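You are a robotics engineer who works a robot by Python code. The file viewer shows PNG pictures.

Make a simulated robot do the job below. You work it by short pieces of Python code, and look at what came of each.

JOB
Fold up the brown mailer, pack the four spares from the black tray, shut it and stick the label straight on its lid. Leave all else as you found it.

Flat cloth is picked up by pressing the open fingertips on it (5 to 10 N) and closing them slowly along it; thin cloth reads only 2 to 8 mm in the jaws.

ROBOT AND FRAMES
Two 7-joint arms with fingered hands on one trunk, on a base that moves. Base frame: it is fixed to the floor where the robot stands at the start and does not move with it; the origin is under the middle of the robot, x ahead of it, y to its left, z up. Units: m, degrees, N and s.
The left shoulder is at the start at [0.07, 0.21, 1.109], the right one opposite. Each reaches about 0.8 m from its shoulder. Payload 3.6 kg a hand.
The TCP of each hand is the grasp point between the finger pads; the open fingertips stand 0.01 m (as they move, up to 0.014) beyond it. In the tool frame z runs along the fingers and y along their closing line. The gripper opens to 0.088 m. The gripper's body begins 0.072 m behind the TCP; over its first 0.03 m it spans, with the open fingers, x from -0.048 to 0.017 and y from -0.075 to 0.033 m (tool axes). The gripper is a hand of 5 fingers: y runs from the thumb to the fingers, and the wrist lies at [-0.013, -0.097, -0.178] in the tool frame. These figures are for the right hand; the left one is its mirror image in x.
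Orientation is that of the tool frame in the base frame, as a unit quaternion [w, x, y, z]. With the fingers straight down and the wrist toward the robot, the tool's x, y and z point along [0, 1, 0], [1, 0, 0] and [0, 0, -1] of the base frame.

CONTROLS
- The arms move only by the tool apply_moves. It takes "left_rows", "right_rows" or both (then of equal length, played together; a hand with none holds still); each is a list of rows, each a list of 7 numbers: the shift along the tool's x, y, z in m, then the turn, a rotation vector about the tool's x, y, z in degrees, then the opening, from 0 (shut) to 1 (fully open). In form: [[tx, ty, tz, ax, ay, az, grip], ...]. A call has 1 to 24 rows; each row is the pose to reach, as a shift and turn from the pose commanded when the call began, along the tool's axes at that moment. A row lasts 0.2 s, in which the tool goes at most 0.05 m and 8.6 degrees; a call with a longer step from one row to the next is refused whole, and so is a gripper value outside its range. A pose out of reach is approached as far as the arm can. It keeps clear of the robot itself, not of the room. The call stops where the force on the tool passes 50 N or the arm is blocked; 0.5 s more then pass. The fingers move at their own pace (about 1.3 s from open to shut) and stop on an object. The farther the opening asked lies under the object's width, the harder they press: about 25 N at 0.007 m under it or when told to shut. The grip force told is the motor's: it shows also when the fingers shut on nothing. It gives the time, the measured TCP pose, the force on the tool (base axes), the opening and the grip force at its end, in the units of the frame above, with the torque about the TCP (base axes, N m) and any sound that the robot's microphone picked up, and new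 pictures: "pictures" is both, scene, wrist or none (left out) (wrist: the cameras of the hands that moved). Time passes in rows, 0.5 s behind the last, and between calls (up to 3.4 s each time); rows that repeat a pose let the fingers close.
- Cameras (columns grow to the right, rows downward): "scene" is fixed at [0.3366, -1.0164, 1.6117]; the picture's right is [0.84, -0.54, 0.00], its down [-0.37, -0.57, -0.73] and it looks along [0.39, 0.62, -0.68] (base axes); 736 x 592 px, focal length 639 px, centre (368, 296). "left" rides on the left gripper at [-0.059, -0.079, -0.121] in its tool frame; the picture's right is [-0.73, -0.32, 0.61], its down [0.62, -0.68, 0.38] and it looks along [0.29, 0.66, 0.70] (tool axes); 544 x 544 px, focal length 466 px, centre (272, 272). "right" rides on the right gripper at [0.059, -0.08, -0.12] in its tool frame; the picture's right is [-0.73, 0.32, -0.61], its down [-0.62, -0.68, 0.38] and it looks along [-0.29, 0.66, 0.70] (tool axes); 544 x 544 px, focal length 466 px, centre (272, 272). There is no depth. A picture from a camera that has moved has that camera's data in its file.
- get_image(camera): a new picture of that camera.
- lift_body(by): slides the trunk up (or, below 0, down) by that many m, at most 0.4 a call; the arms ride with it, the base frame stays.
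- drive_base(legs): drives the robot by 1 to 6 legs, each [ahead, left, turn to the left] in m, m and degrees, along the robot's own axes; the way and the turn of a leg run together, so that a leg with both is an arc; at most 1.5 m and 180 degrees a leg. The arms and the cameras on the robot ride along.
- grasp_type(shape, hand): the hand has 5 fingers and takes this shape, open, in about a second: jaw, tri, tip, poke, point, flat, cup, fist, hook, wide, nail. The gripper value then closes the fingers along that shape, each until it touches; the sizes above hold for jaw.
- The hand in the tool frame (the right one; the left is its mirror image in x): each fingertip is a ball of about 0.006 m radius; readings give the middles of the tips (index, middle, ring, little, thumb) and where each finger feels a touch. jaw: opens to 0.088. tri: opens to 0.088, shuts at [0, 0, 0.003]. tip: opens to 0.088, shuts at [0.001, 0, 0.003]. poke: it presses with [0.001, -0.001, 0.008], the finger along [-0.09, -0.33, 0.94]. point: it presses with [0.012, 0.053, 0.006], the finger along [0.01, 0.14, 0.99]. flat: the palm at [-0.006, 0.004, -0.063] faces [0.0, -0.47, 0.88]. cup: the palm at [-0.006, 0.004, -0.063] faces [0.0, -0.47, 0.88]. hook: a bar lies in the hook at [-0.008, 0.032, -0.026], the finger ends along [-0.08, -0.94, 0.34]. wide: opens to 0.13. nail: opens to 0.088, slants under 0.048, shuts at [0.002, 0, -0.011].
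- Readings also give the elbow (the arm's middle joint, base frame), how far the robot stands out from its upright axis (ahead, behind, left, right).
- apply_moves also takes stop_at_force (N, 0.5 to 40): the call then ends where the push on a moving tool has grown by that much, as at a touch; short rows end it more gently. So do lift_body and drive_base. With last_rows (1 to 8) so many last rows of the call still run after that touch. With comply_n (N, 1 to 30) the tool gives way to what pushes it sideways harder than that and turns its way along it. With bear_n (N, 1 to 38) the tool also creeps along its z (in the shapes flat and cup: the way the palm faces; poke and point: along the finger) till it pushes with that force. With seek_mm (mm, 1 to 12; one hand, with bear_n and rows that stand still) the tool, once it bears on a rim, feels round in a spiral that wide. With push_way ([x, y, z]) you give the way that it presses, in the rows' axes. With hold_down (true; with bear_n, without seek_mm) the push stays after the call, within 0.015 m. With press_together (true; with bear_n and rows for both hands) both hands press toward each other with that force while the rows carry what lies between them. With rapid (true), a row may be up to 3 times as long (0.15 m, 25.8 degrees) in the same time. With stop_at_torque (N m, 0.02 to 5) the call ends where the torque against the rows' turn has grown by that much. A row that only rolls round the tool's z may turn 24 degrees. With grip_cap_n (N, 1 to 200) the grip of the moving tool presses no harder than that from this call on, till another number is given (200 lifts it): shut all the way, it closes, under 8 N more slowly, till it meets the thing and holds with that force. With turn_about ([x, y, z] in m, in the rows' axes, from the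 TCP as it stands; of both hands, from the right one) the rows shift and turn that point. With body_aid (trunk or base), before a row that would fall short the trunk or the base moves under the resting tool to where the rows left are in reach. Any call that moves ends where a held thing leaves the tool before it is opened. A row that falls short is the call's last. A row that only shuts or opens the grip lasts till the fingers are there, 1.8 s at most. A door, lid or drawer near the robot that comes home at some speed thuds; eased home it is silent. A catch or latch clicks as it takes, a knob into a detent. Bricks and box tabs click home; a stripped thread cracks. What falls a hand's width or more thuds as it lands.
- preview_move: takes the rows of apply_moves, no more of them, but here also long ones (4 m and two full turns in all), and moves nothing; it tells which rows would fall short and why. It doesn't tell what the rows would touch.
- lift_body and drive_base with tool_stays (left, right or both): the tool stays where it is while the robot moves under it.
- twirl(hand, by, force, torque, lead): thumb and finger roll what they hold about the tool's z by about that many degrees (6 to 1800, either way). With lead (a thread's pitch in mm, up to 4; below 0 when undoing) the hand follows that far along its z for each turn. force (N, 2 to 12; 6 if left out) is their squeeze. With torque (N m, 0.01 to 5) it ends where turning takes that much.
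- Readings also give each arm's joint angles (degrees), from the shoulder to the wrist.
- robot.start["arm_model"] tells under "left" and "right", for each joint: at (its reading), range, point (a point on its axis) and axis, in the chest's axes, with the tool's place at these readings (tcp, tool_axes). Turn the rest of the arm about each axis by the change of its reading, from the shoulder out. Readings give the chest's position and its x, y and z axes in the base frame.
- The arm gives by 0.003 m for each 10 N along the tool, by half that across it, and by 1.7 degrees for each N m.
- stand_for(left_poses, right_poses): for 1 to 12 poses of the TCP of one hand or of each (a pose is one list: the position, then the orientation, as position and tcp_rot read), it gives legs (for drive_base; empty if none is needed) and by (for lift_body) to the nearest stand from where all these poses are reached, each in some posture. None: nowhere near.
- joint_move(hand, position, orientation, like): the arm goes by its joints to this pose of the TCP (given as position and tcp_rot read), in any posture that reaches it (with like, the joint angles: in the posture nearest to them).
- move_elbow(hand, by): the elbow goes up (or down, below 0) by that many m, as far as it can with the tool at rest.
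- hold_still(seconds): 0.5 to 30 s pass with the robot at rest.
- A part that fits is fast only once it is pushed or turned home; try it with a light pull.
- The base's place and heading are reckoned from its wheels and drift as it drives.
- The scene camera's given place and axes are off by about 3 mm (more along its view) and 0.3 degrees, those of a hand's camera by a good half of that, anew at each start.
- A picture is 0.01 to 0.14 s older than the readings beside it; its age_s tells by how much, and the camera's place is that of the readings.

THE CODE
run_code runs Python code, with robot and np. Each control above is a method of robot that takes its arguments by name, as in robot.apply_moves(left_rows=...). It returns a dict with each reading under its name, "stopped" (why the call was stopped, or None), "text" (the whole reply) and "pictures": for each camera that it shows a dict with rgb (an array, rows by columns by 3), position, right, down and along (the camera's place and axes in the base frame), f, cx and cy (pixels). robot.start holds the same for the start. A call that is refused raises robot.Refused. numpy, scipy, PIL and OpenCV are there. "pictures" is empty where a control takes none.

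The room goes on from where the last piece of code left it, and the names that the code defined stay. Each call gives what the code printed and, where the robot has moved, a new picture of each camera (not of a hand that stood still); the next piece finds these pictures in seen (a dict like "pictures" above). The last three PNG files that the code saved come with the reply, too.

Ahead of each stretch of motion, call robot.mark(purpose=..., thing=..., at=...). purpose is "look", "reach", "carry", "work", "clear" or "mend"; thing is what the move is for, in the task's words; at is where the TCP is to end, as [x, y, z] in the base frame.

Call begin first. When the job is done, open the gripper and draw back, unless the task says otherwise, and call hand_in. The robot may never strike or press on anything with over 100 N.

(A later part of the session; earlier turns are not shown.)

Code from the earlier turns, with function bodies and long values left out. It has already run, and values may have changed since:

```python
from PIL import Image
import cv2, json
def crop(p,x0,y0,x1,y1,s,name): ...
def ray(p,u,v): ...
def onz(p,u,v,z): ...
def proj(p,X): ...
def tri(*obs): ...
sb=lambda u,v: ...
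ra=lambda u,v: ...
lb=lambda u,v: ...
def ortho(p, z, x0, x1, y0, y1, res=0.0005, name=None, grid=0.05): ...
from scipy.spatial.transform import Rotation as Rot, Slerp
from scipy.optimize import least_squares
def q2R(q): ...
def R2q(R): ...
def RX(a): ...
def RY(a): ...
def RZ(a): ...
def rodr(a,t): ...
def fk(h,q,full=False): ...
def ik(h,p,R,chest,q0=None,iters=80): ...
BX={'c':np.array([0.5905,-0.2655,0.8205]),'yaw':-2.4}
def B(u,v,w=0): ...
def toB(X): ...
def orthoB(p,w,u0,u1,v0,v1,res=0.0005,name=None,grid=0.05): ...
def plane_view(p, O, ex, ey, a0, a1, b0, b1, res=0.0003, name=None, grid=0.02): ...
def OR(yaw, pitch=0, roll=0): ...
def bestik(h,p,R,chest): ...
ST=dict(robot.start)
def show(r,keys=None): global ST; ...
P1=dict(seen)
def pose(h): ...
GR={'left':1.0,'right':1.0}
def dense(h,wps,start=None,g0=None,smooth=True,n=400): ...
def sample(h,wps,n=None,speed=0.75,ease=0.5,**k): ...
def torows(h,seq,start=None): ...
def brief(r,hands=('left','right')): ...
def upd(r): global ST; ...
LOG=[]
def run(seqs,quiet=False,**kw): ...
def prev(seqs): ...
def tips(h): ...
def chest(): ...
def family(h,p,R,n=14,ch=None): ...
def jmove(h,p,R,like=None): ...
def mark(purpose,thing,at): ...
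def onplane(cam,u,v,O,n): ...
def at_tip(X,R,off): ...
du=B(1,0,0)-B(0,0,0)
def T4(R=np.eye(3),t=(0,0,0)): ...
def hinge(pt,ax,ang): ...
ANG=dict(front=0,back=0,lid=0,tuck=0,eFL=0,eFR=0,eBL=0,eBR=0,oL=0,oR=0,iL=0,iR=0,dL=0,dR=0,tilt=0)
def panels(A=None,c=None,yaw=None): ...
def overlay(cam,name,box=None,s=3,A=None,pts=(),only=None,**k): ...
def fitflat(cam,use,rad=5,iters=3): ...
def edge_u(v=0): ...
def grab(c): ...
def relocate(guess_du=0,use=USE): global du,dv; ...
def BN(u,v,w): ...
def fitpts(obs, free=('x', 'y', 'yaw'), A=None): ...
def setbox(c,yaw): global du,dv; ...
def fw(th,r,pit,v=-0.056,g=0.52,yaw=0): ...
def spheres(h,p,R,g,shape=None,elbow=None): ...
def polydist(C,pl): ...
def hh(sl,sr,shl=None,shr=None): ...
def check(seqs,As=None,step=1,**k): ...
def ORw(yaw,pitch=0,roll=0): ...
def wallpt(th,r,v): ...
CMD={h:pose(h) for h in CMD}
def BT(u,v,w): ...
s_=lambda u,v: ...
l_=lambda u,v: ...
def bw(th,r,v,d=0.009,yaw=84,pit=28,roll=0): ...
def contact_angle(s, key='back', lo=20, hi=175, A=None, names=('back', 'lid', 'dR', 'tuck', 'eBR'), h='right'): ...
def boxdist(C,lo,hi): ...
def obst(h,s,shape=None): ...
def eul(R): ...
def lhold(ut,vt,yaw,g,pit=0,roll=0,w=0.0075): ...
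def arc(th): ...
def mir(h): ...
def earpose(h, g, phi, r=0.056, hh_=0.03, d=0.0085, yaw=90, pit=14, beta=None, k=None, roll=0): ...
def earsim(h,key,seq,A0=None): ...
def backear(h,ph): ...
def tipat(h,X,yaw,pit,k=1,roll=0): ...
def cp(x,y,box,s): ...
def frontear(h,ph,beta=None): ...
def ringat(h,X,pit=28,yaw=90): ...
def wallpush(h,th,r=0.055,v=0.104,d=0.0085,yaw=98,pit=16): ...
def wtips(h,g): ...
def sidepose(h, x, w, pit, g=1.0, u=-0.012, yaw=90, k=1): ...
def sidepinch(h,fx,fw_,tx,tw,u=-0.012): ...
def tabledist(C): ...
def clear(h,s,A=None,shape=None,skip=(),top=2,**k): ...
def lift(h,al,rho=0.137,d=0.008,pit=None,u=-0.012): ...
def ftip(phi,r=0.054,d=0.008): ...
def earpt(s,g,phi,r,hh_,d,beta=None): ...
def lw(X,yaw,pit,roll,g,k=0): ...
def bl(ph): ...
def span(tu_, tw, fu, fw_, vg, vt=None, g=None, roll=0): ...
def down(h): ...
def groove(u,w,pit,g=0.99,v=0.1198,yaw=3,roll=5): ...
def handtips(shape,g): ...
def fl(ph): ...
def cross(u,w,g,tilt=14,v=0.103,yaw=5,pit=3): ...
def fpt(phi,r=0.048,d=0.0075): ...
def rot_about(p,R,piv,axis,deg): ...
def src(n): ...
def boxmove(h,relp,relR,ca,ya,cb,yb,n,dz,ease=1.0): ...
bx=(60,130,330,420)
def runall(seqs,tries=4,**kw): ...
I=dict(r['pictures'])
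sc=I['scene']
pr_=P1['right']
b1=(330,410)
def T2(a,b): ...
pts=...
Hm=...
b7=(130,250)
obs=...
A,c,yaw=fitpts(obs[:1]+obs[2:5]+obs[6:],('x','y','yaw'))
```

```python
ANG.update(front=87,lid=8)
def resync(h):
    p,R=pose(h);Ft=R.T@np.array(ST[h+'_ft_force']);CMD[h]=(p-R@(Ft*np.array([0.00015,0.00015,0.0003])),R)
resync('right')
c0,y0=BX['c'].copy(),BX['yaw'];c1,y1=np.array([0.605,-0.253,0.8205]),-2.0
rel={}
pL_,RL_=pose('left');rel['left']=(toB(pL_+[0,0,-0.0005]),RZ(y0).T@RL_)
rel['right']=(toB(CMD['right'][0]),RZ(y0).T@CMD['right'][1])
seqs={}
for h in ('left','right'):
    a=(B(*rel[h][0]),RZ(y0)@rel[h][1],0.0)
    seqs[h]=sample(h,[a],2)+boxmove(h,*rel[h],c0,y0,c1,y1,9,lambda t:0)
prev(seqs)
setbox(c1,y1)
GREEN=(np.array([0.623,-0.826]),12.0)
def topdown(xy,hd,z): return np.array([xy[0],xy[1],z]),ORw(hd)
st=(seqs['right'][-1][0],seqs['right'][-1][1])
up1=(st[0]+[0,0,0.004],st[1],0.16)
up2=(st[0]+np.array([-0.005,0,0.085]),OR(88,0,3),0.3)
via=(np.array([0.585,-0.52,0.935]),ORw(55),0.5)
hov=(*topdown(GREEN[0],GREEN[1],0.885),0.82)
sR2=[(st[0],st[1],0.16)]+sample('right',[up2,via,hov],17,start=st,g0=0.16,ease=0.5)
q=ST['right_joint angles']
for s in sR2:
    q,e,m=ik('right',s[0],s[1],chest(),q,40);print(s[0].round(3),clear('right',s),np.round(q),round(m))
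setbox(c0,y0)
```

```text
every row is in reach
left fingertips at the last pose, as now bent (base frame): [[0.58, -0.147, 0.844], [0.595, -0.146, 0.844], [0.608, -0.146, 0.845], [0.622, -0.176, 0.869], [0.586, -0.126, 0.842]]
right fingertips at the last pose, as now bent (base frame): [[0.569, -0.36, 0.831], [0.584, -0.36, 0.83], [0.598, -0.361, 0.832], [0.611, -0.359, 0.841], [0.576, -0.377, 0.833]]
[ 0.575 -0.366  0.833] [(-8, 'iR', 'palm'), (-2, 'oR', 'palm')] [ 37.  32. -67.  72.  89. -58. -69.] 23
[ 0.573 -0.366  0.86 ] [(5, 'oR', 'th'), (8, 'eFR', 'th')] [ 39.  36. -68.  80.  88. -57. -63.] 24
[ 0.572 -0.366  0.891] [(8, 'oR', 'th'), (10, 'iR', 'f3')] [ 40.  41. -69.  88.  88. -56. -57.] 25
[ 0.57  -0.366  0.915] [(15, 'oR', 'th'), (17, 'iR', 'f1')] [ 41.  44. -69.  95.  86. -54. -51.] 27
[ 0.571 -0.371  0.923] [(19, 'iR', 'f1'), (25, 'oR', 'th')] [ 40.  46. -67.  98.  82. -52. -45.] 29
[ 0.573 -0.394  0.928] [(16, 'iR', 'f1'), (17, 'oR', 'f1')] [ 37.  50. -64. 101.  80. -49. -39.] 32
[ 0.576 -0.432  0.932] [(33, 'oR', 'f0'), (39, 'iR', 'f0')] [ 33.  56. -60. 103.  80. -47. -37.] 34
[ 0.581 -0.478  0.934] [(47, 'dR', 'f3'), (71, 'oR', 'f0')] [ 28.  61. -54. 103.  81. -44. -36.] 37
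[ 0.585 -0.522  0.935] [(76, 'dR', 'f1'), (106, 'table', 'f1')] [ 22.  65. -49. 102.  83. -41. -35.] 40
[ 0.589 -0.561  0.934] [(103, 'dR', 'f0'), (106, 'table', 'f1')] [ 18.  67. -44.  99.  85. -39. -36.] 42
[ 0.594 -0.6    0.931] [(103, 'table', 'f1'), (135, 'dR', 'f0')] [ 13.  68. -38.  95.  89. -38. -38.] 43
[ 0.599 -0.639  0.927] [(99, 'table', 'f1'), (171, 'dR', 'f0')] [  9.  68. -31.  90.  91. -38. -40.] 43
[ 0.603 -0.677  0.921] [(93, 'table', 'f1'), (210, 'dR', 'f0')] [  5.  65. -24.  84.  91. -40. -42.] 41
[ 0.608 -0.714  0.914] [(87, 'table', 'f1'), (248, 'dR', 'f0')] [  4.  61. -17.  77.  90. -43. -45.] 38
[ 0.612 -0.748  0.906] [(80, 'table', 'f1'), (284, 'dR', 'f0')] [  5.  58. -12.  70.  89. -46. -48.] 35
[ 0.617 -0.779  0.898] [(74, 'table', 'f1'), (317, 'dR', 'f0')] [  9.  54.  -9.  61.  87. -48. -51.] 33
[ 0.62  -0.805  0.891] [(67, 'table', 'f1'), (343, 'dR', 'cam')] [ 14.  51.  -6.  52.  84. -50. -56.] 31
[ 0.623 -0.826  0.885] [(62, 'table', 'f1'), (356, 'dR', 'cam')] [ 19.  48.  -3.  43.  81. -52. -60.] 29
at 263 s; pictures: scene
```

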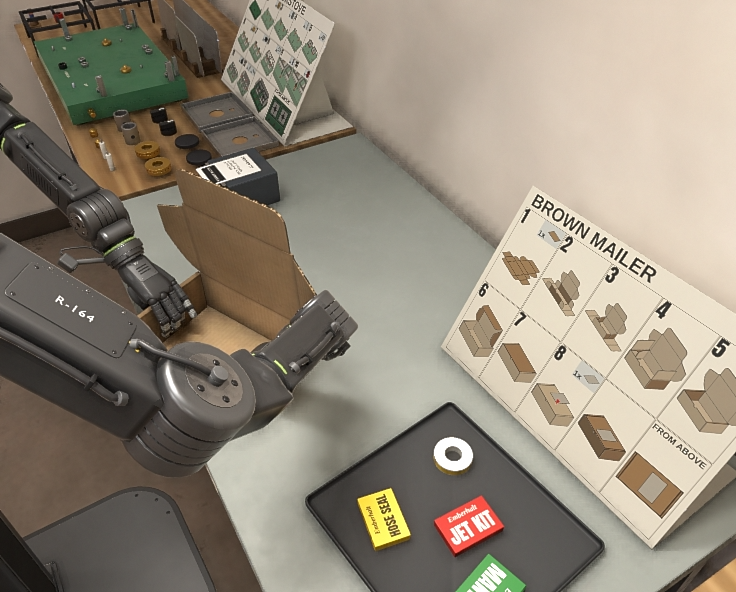

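```python
for px in ((243,530),(300,480),(355,457),(300,535)):
    print(px,[onz(pr_,*px,z_).round(3).tolist() for z_ in (0.85,0.92,1.0)])
mark('carry','brown mailer, square on the table',seqs['right'][-1][0])
r=runall(seqs,grip_cap_n=16,pictures='both')
setbox(c1,y1)
I=dict(r['pictures'])
bx=(130,130,380,400)
overlay(I['scene'],'o1.png',bx,4)
```

```text
(243, 530) [[0.533, -0.9, 0.85], [0.514, -0.856, 0.92], [0.492, -0.806, 1.0]]
(300, 480) [[0.608, -0.948, 0.85], [0.577, -0.897, 0.92], [0.541, -0.838, 1.0]]
(355, 457) [[0.673, -1.019, 0.85], [0.631, -0.956, 0.92], [0.584, -0.884, 1.0]]
(300, 535) [[0.558, -0.968, 0.85], [0.535, -0.913, 0.92], [0.509, -0.851, 1.0]]
t 265.8 stopped: None
  left B [0.1371 0.1417 0.0245] cmd-meas [ 0.0029 -0.0002 -0.001 ] ang 1.0 F [-3.6, 2.4, 5.0] T [0.46, -0.23, -0.35] w 0.0088 gf 16.0 
    q [50.4, 39.5, -90.7, 73.2, 120.6, -44.0, -87.4] elbow [0.4136, 0.1293, 1.1788]
  right B [ 0.035  -0.0823  0.0149] cmd-meas [-0.0014  0.0033 -0.0019] ang 0.4 F [0.8, -2.9, 2.5] T [-0.1, -0.16, 0.07] w 0.0025 gf 16.2 
    q [38.9, 33.6, -70.0, 74.1, 90.3, -57.2, -67.9] elbow [0.3954, -0.6096, 1.1351]
  | left_touch: [[-0.0088, 0.0217, -0.0512], [0.0087, 0.0165, 0.0017], -, [0.0391, 0.0198, -0.0564], [-0.0016, 0.0069, 0.0017]]
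  | right_touch: [[0.0054, 0.0028, 0.0042], [-0.0086, 0.0018, 0.0046], [-0.0229, 0.0013, -0.0005], -, [-0.0017, -0.0073, 0.0016]]
  | left joints allow a turn about the tool's z of: [100.0, -30.0]
  | right joints allow a turn about the tool's z of: [110.0, -60.0]
at 266 s; pictures: scene, right, left, o1.png
```

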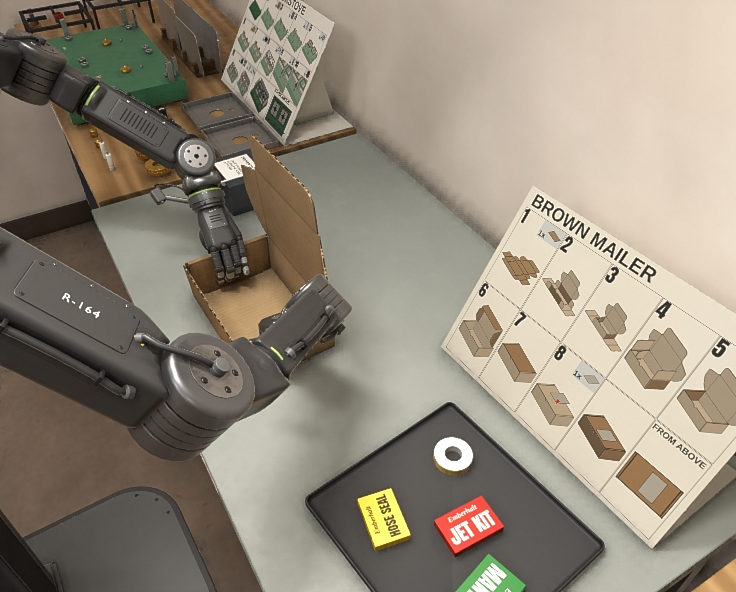

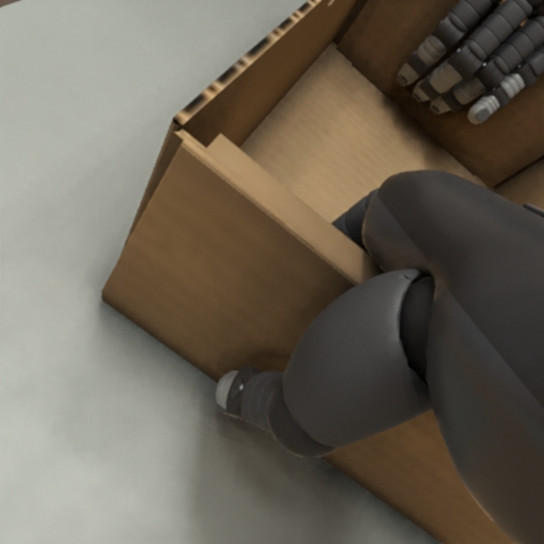

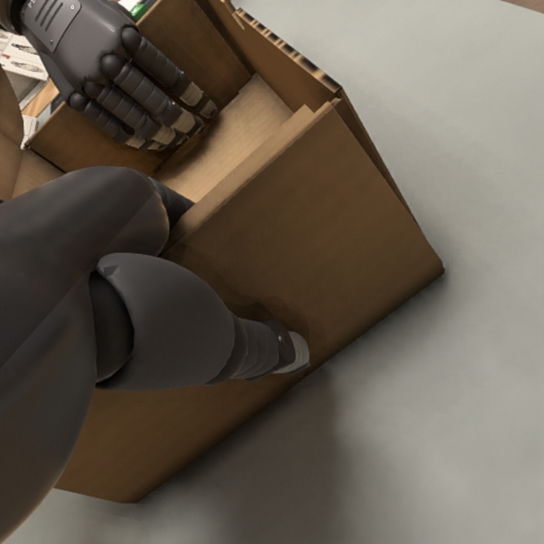

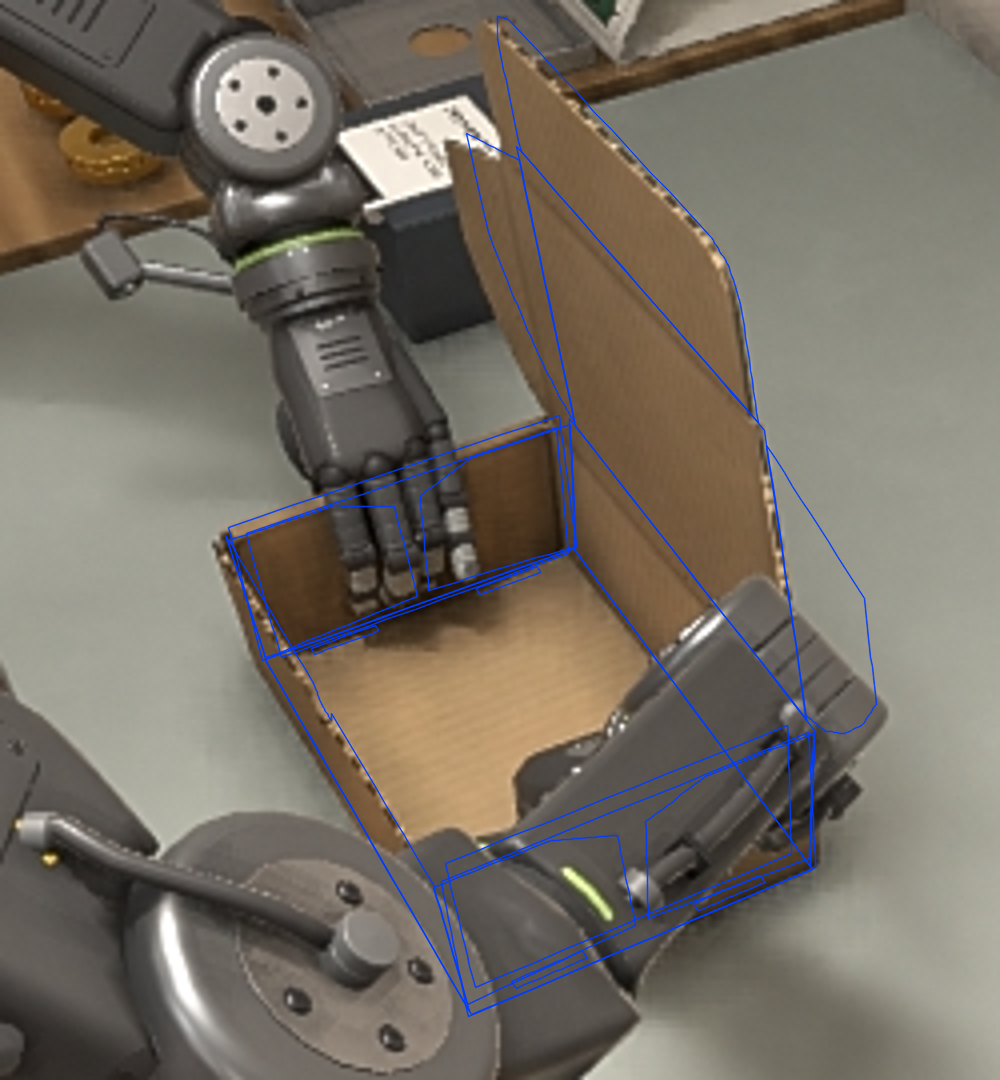

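```python
ANG.update(dR=30,lid=9)
lc_=[r_ for r_ in LOG if abs(r_['t']-237.9)<0.2][0]['pictures']['left']
for a in ((853,945),(680,1074)):
    for b in ((718,222),(800,157),(848,93)):
        print(a,b,tri((pr_,a[0]/2,a[1]/2),(lc_,b[0]/2,b[1]/2)))
crop(lc_,330,20,490,170,6,'s1.png')
```

```text
(853, 945) (718, 222) (array([ 0.7284, -1.1651,  0.8394]), [0.0011, 0.0011])
(853, 945) (800, 157) (array([ 0.6573, -1.129 ,  0.8571]), [0.0506, 0.0506])
(853, 945) (848, 93) (array([ 0.598 , -1.0661,  0.8939]), [0.077, 0.077])
(680, 1074) (718, 222) (array([ 0.6222, -1.0072,  0.8527]), [0.0449, 0.0449])
(680, 1074) (800, 157) (array([ 0.5817, -1.0246,  0.8477]), [0.0007, 0.0007])
(680, 1074) (848, 93) (array([ 0.5441, -1.0041,  0.8694]), [0.0274, 0.0274])
at 266 s; pictures: s1.png
```

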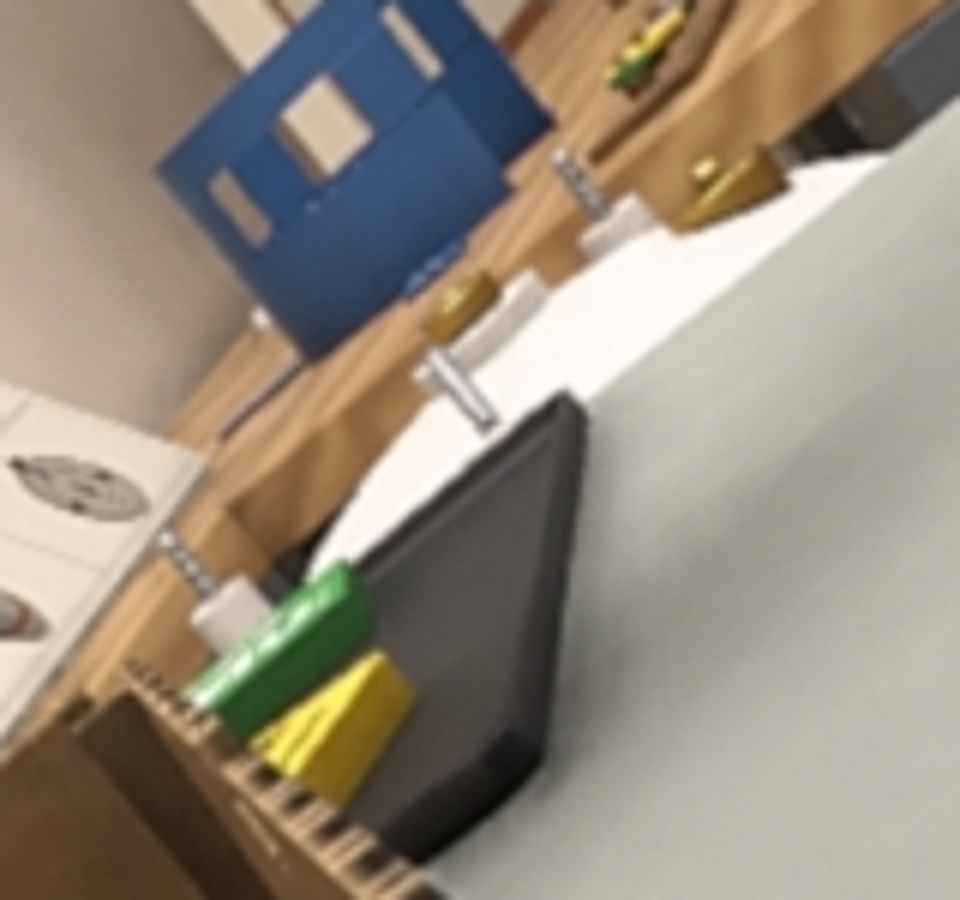

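```python
st=CMD['right']
up2=(st[0]+np.array([-0.008,0,0.085]),OR(88,0,2),0.3)
via=(np.array([0.565,-0.52,0.935]),ORw(55),0.5)
hov=(*topdown(GREEN[0],GREEN[1],0.875),0.82)
GR['right']=0.16
sR2=[(st[0],st[1],0.16)]+sample('right',[up2,via,hov],18,ease=0.5)
print(min(clear('right',s,skip=('iR','oR','eFR','eBR'))[0] for s in sR2[1:-3]))
prev({'right':sR2+[(*topdown(GREEN[0],GREEN[1],0.83),0.82)]})
mark('reach','green spare (MANTLE)',hov[0])
r=run({'right':sR2},pictures='both')
I.update(r['pictures'])
ortho(I['right'],0.8345,0.5,0.78,-0.9,-0.6,0.0003,'s1.png')
```

```text
(-6, 'dR', 'wrist')
every row is in reach
right fingertips at the last pose, as now bent (base frame): [[0.628, -0.82, 0.826], [0.631, -0.835, 0.827], [0.632, -0.848, 0.831], [0.635, -0.86, 0.841], [0.611, -0.831, 0.828]]
t 272.4 stopped: None
  right B [ 0.0373 -0.5728  0.0534] cmd-meas [0.0007 0.0008 0.0011] ang 0.4 F [0.3, -0.9, 0.8] T [-0.01, 0.0, 0.01] w 0.1033 gf 0.0 
    q [27.7, 60.5, -46.6, 43.2, 119.8, -37.1, -64.3] elbow [0.3147, -0.7189, 1.1991]
  | left_touch: [[-0.0051, 0.0187, 0.0034], [0.0089, 0.0184, 0.0023], [0.0229, 0.0165, -0.0004], [0.0374, 0.0198, -0.0556], [0.0003, 0.009, 0.0012]]
  | right joints allow a turn about the tool's z of: [10.0, -10.0]
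at 272 s; pictures: scene, right, s1.png
```

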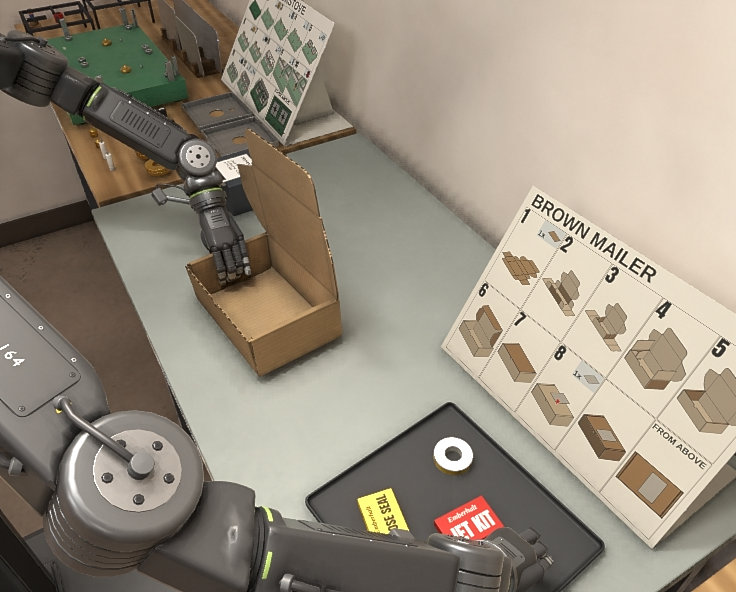

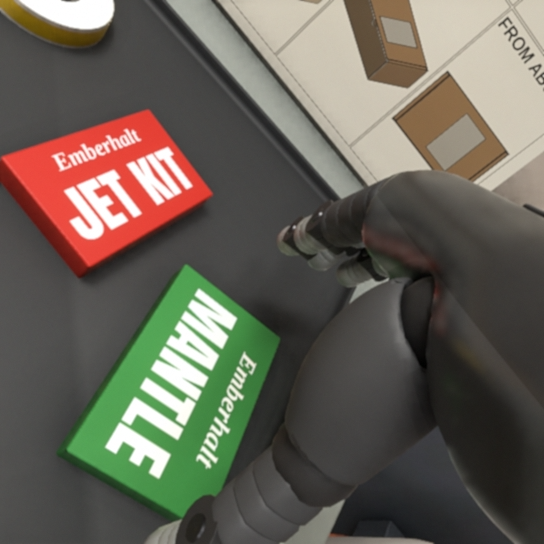

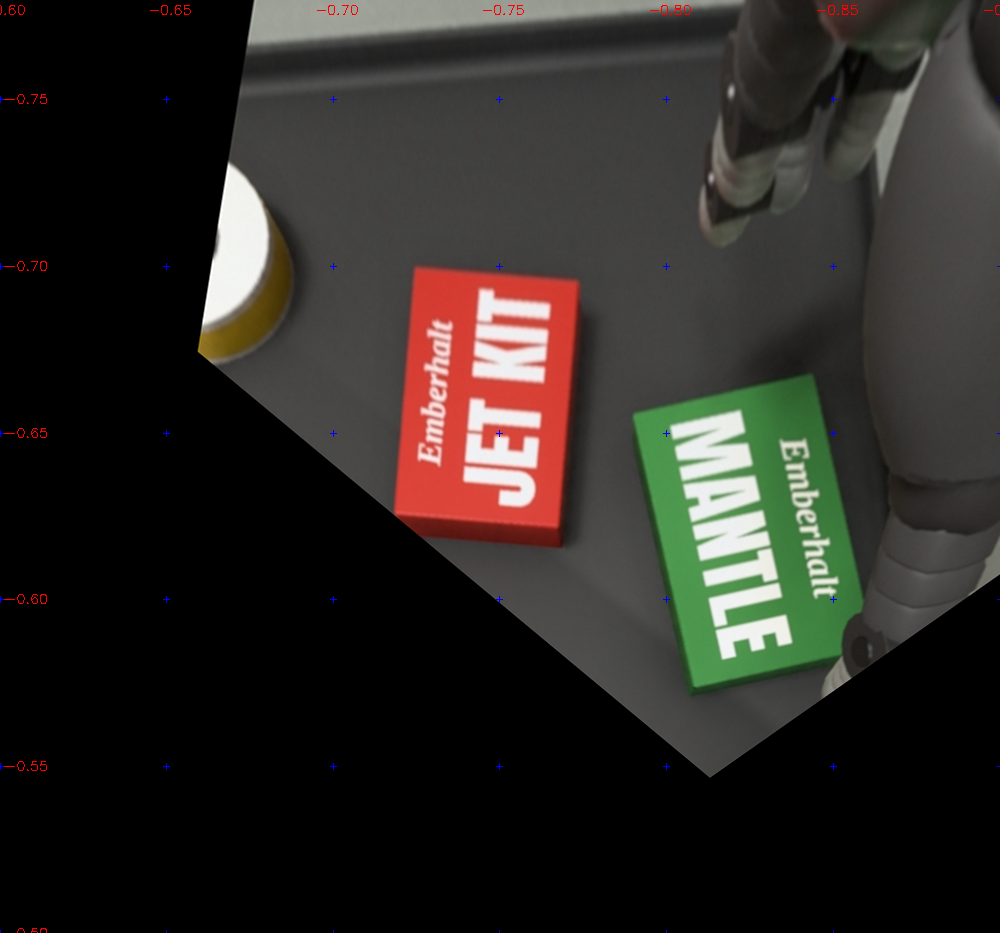

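```python
GREEN=(np.array([0.622,-0.826]),12.3)
g1=(*topdown(GREEN[0],GREEN[1],0.8315),0.77)
mark('reach','green spare (MANTLE)',g1[0])
sR=sample('right',[g1],4,ease=0.8)+[(g1[0],g1[1],0.0)]
r=run({'right':sR},grip_cap_n=12,pictures='wrist')
print(pose('right')[0],ST['right_fingertips'])
I['right']=r['pictures']['right'];I['scene']=grab('scene')
bx=(150,110,380,400);overlay(I['scene'],'o1.png',bx,3.7)
```

```text
t 274.8 stopped: None
  right B [ 0.0371 -0.5719  0.0123] cmd-meas [-0.0001 -0.0002 -0.0013] ang 0.3 F [0.3, -0.8, 2.4] T [0.0, -0.13, 0.04] w 0.0875 gf 10.3 
    q [34.0, 47.9, -41.6, 19.2, 121.4, -43.4, -81.7] elbow [0.3625, -0.6773, 1.1698]
  | left_touch: [[-0.0049, 0.0194, 0.0033], [0.0093, 0.0175, 0.0021], [0.0232, 0.0171, 0.0001], [0.0389, 0.0192, -0.056], [0.0005, 0.0094, 0.001]]
  | right_touch: [[0.0058, 0.0416, 0.0002], [-0.0094, 0.0526, 0.0088], [-0.0234, 0.0382, 0.0009], -, [0.0011, -0.0459, -0.004]]
  | right joints allow a turn about the tool's z of: [10.0, 0.0]
[ 0.6221 -0.8258  0.8328] [[0.0055, 0.0467, 0.0026], [-0.01, 0.0515, 0.0023], [-0.0227, 0.0443, 0.0006], [-0.0364, 0.0386, -0.0118], [0.0, -0.0532, -0.0004]]
at 275 s; pictures: scene, right, o1.png
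```

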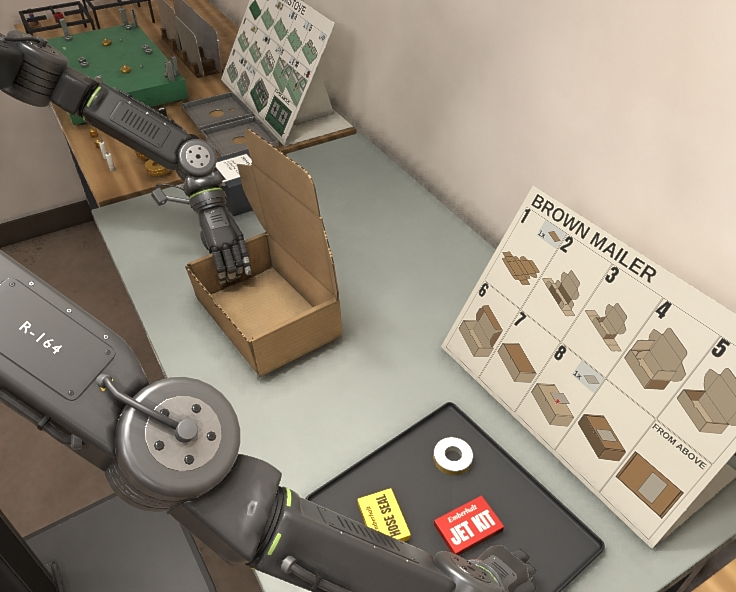

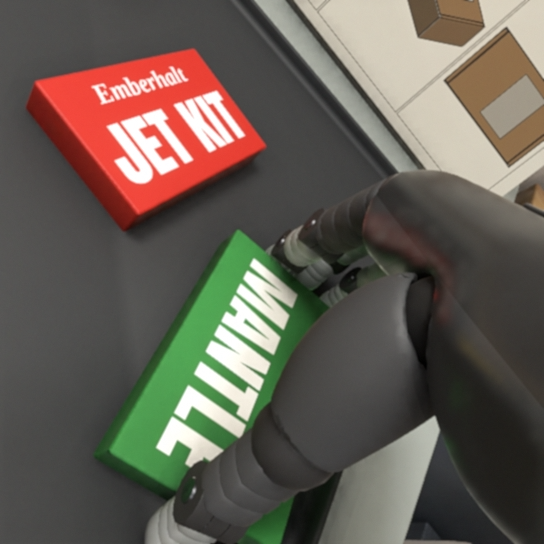

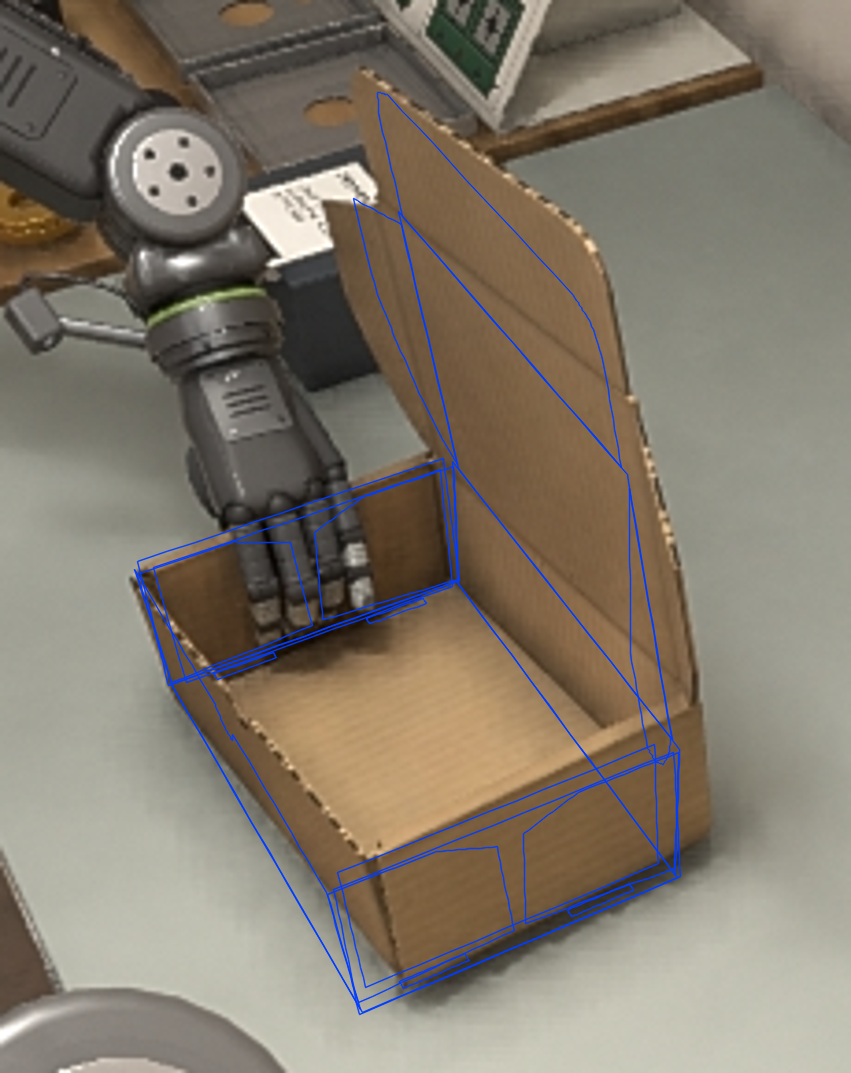

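```python
I['left']=grab('left')
Image.fromarray(I['left']['rgb']).resize((1088,1088),Image.BICUBIC).save('s2.png')
def fit6(obs,free=('front','back','lid')):
    def mk(x):
        A=dict(zip(free,x[6:]));Pn=panels(A,np.zeros(3),0.0);Q=RZ(x[3])@RX(x[4])@RY(x[5])
        return {k:v@Q.T+x[:3] for k,v in Pn.items()}
    f=lambda x:np.concatenate([proj(cam,mk(x)[n][i])-[u,v] for cam,n,i,u,v in obs])
    res=least_squares(f,[*BX['c'],BX['yaw'],0,0,*[ANG[k] for k in free]],x_scale=[.001]*3+[1]*(3+len(free)))
    print(np.round(res.x,4),'res',np.round(res.fun,1));return res.x
cs=lambda x,y:cp(x,y,bx,3.7)
sc=I['scene']
obs=[(sc,'oR',0,*cs(405,985)),(sc,'oR',3,*cs(710,830)),(sc,'oR',1,*cs(378,862)),(sc,'oR',2,*cs(697,712)),(sc,'front',6,*cs(133,578)),(sc,'base',3,*cs(172,686)),(sc,'back',2,*cs(436,457)),(sc,'lid',1,*cs(633,402)),(sc,'iL',2,*cs(447,585))]
x=fit6(obs)
print(ST['left_ft_force'],ST['left_torque'],toB(pose('left')[0]),eul(pose('left')[1]))
```

```text
[ 0.6125 -0.2577  0.8301  2.6771 -3.3517 -0.2292 86.3463 89.0699  4.9404] res [-0.6  1.1  0.   0.9 -1.2 -1.8  0.4 -3.2 -0.2 -0.4  0.8  2.6 -0.5 -0.6  1.1  2.4  0.2 -1.1]
[-0.8, -1.7, 2.1] [0.06, -0.01, 0.02] [-0.0237  0.1284  0.0228] [-90.    7.4  -4.2]
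at 275 s; pictures: s2.png
```

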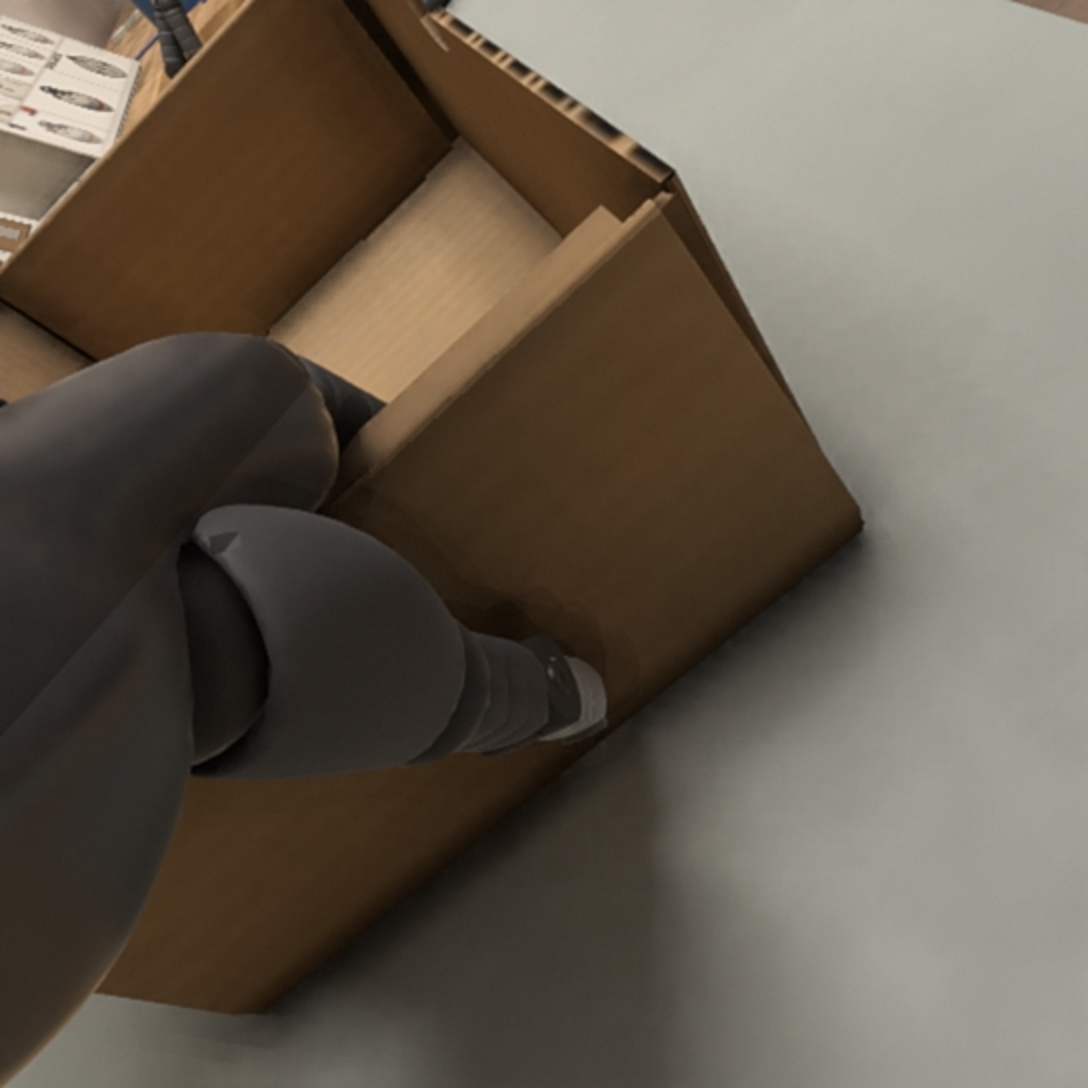

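```python
setbox([x[0],x[1],0.8205],x[3]);ANG.update(front=87,back=88,lid=6)
resync('left')
p,R=CMD['left'];piv=B(toB(p)[0],0.121,-0.0015)
p2,R2=rot_about(p,R,piv,du,3.7);p2,R2=rot_about(p2,R2,piv,[0,0,1],-4.0);p2=p2+[0,0,-0.0005]
cN=piv+RZ(-4)@(BX['c']-piv);setbox(cN,BX['yaw']-4);print(BX)
def carry_wps(p0,R0,hd0,tgt,g=0.0):
    return [(p0+[0,0,0.035],R0,g),(np.array([0.565,max(-0.54,p0[1]+0.1),0.93]),ORw(hd0*0.3+BX['yaw']*0.7),g),(np.array([0.565,-0.40,0.94]),OR(0),g),(tgt,OR(0),g)]
p0,R0=CMD['right']
tgt=B(0.0,0.03,0.095)
sR=sample('right',carry_wps(p0,R0,12.3,tgt),21,ease=0.6)
print(min(clear('right',(s[0],s[1],0.66),skip=())[0] for s in sR[4:]))
sL=sample('left',[(p2,R2,0.0)],8)
print(min(hh(sL[-1],(s[0],s[1],0.66)) for s in sR), hh(sL[-1],(B(0,0.03,0.012),OR(0),0.75)),clear('right',(B(0,0.03,0.012),OR(0),0.75),top=4))
mark('carry','green spare (MANTLE)',tgt)
r=run({'left':sL,'right':sR},pictures='both')
I.update(r['pictures'])
overlay(I['scene'],'o1.png',bx,3.7);overlay(I['right'],'o2.png',None,2)
```

```text
{'c': array([ 0.6041, -0.2593,  0.8205]), 'yaw': -1.3228646632714365, 'piv': -0.0765}
(21, 'lid', 'f2')
(67, 'f0', 'th') (52, 'f1', 'palm') [(4, 'base', 'f1'), (7, 'table', 'f1'), (15, 'back', 'f1'), (15, 'front', 'th')]
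Traceback (most recent call last):
  File "code168", line 16, in <module>
    r=run({'left':sL,'right':sR},pictures='both')
  File "code9", line 49, in run
    r=robot.apply_moves(**{h+'_rows':torows(h,s) for h,s in part.items()},**kw)
Refused: row 9 steps farther than a row can; nothing moved
at 275 s; pictures: scene
```

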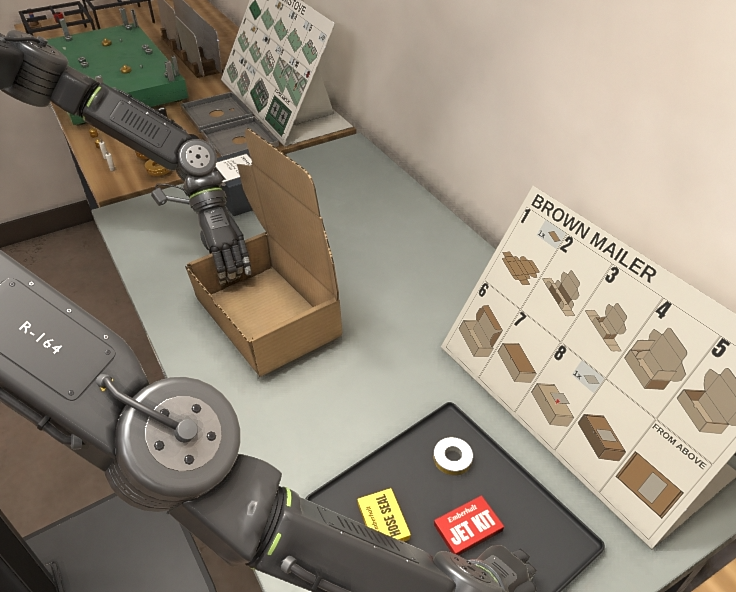

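```python
def maxstep(h,seq):
    ps=np.array([CMD[h][0]]+[s[0] for s in seq]);Rs=Rot.from_matrix(np.array([CMD[h][1]]+[s[1] for s in seq]))
    return np.linalg.norm(np.diff(ps,axis=0),axis=1).max()/0.05,np.degrees((Rs[:-1].inv()*Rs[1:]).magnitude()).max()/8.6
def auto(h,wps,ease=0.5,lim=0.96,nmin=2,**k):
    for n in range(nmin,49):
        s=sample(h,wps,n,ease=ease,**k)
        if max(maxstep(h,s))<lim: return s
sR=auto('right',carry_wps(p0,R0,12.3,tgt));print(len(sR))
r=run({'left':sL,'right':sR},pictures='both')
I.update(r['pictures'])
overlay(I['scene'],'o1.png',bx,3.7);overlay(I['right'],'o2.png',None,2)
```

```text
22
t 280.7 stopped: None
  left B [-0.0195  0.1349  0.0231] cmd-meas [-0.0008 -0.0013 -0.0005] ang 0.2 F [-0.1, -0.7, 3.0] T [0.04, 0.02, 0.05] w 0.0103 gf 16.2 
    q [52.6, 37.4, -92.7, 71.8, 117.8, -46.7, -85.5] elbow [0.4259, 0.1193, 1.1801]
  right B [0.0006 0.0295 0.0974] cmd-meas [-0.0006  0.0005 -0.0024] ang 0.5 F [-0.5, -1.2, 0.6] T [-0.01, 0.0, 0.02] w 0.0843 gf 11.6 
    q [57.6, 16.3, -99.3, 97.9, 18.4, -79.6, 96.8] elbow [0.4711, -0.5226, 1.1745]
  | left_touch: [[-0.0062, 0.0201, 0.0025], [0.0081, 0.0179, 0.0023], [0.0222, 0.0158, 0.0002], -, [0.0007, 0.0083, 0.0005]]
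  | right_touch: [[0.0055, 0.0392, -0.0035], -, [-0.0232, 0.0397, 0.0014], -, [-0.0011, -0.0453, -0.0033]]
  | left joints allow a turn about the tool's z of: [100.0, -30.0]
  | right joints allow a turn about the tool's z of: [90.0, -80.0]
at 281 s; pictures: scene, right, left, o1.png, o2.png
```

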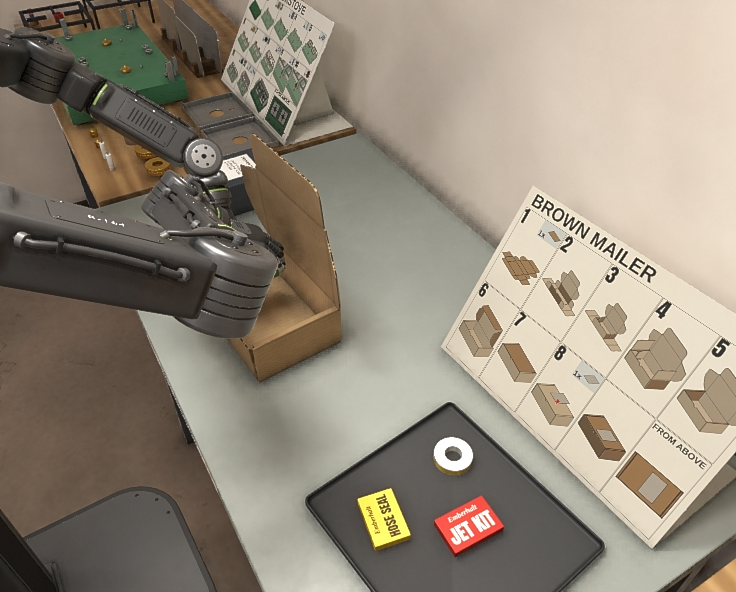

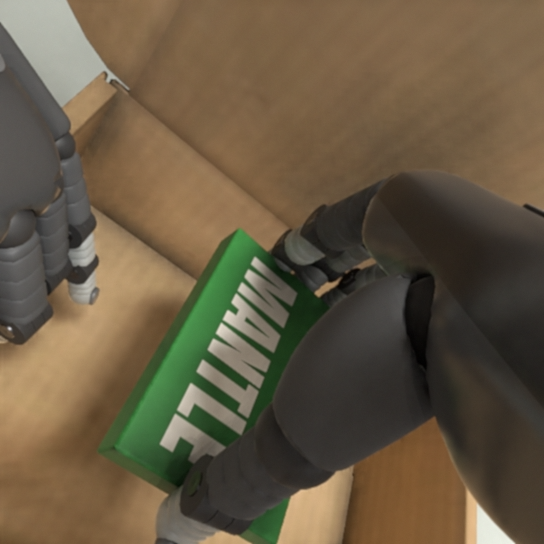

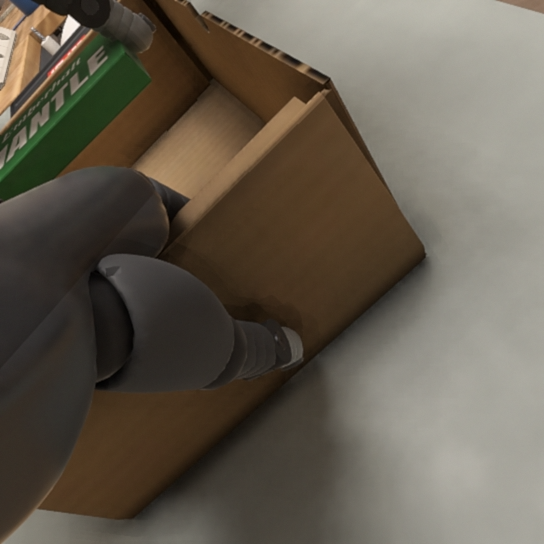

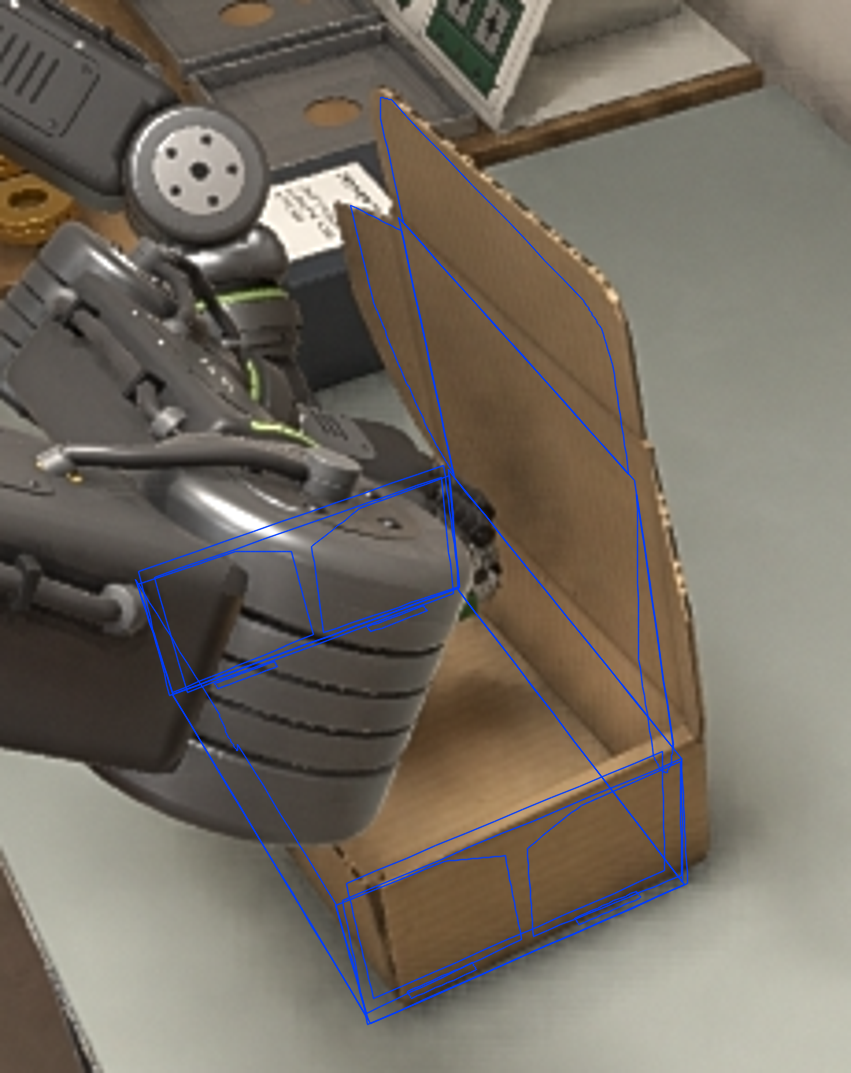

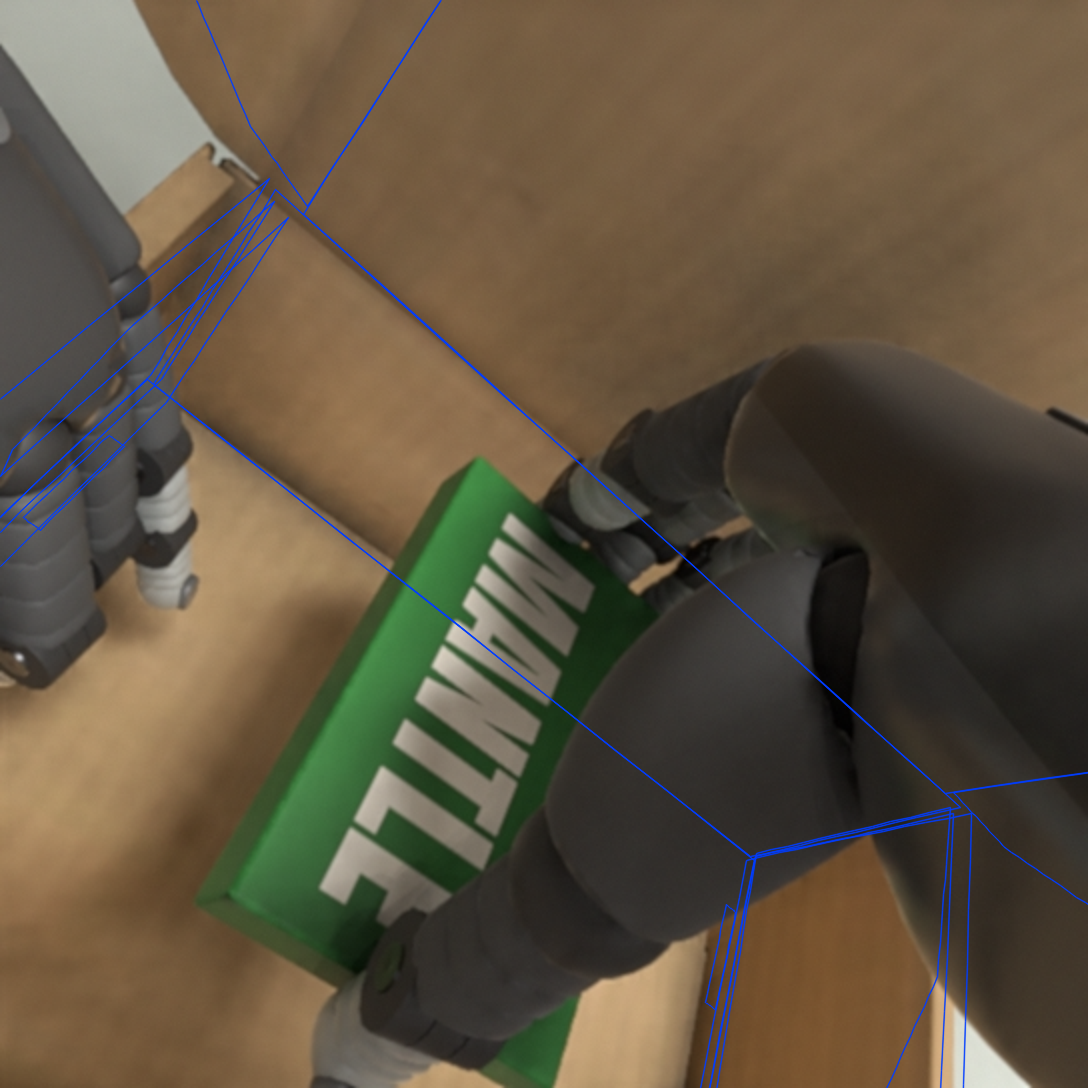

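```python
sc=I['scene']
obs=[(sc,'oR',0,*cs(402,1003)),(sc,'oR',3,*cs(708,858)),(sc,'oR',1,*cs(381,885)),(sc,'oR',2,*cs(700,738)),(sc,'lid',1,*cs(650,447)),(I['right'],'oL',2,105,73),(I['left'],'oL',0,425,256),(I['left'],'oL',3,130,517),(I['left'],'front',6,330,79)]
x=fit6(obs)
setbox([x[0],x[1],0.8205],x[3]);ANG.update(lid=5,back=88,front=87)
print(toB(pose('right')[0]),eul(pose('right')[1]))
```

```text
[ 0.6118 -0.2547  0.8215  2.9514 -0.296  -0.2156 85.314  92.2843  0.0002] res [ 0.5  1.4 -0.2 -1.7 -0.2 -0.5  0.2 -3.1  0.5  1.   6.1 -2.3  1.4 -4.6  2.4  2.3  2.   2.3]
[-0.0051  0.0252  0.0974] [-4.2 -0.3  0.3]
at 281 s; pictures: none, as the robot has not moved
```

```python
def place(thing,v,w,gopen,u=0.002,pre=None):
    P_=(B(u,v,w),OR(0),0.0)
    wps=(pre or [(B(u,v,0.06),OR(0),0.0)])+[P_]
    mark('carry',thing,P_[0])
    s=auto('right',wps,ease=0.9,nmin=7)
    r=run({'right':s+[(P_[0],P_[1],gopen)]},pictures='both');I.update(r['pictures']);return r
def fetch(thing,xy,hd,gopen,z=0.8335):
    p0,R0=CMD['right'];b=toB(p0);g0=GR['right']
    wps=[(B(b[0]-0.002,b[1],0.085),R0,g0),(np.array([0.575,min(p0[1]-0.08,-0.385),0.945]),OR(0),g0),(np.array([0.578,-0.52,0.93]),ORw(hd*0.4),gopen),(np.array([xy[0]-0.004,xy[1]+0.012,z+0.04]),ORw(hd),gopen),(np.array([xy[0],xy[1],z]),ORw(hd),gopen)]
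    s=auto('right',wps,ease=0.55)
    print(len(s),min(clear('right',s_,skip=('base',))[0] for s_ in s[:-5]))
    mark('reach',thing,wps[-1][0])
    r=run({'right':s+[(wps[-1][0],wps[-1][1],0.0)]},pictures='both');I.update(r['pictures']);print(pose('right')[0],ST['right_fingertips']);return r
r=place('green spare (MANTLE)',0.03,0.0118,0.76)
Image.fromarray(I['right']['rgb']).save('s1.png')
if not r['stopped'] and ST['right_grip_width']>0.093:
    r=fetch('red spare (JET KIT)',(0.660,-0.746),-4.5,0.70)
```

```text
t 283.7 stopped: None
  right B [0.0021 0.0292 0.0133] cmd-meas [-0.0001  0.0007 -0.0015] ang 0.7 F [-0.4, 0.3, -0.1] T [0.01, 0.01, 0.03] w 0.0988 gf 0.0 
    q [51.3, 11.7, -102.8, 81.0, 12.6, -65.2, 95.6] elbow [0.4568, -0.4997, 1.1422]
  | left_touch: [[-0.0061, 0.0198, 0.0027], [0.0079, 0.0183, 0.0024], [0.0222, 0.0158, 0.0003], -, [0.0004, 0.0085, 0.0015]]
  | right joints allow a turn about the tool's z of: [70.0, -130.0]
21 (13, 'back', 'f1')
t 289.7 stopped: None
  right B [ 0.0203 -0.4953  0.0139] cmd-meas [ 0.0024  0.0023 -0.0009] ang 0.6 F [-0.9, 1.0, 2.3] T [-0.01, -0.06, -0.02] w 0.0721 gf 12.1 
    q [65.0, 56.1, -125.9, 56.9, 51.7, 2.2, 61.2] elbow [0.3864, -0.7049, 1.2429]
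  | left_touch: [[-0.0058, 0.0191, 0.0031], [0.0078, 0.0173, 0.0017], [0.0223, 0.0165, -0.001], -, [0.0002, 0.0088, 0.0005]]
  | right_touch: [[0.0049, 0.0354, 0.0016], [-0.0088, 0.0386, 0.0064], [-0.0226, 0.0358, 0.0003], -, [0.0012, -0.0391, -0.0023]]
  | right joints allow a turn about the tool's z of: [0.0, -30.0]
[ 0.6576 -0.7483  0.8344] [[0.0055, 0.0417, 0.004], [-0.0091, 0.0409, 0.0036], [-0.0231, 0.041, 0.0002], [-0.0365, 0.0422, -0.0138], [0.0, -0.0444, 0.0024]]
at 290 s; pictures: scene, right, s1.png
```

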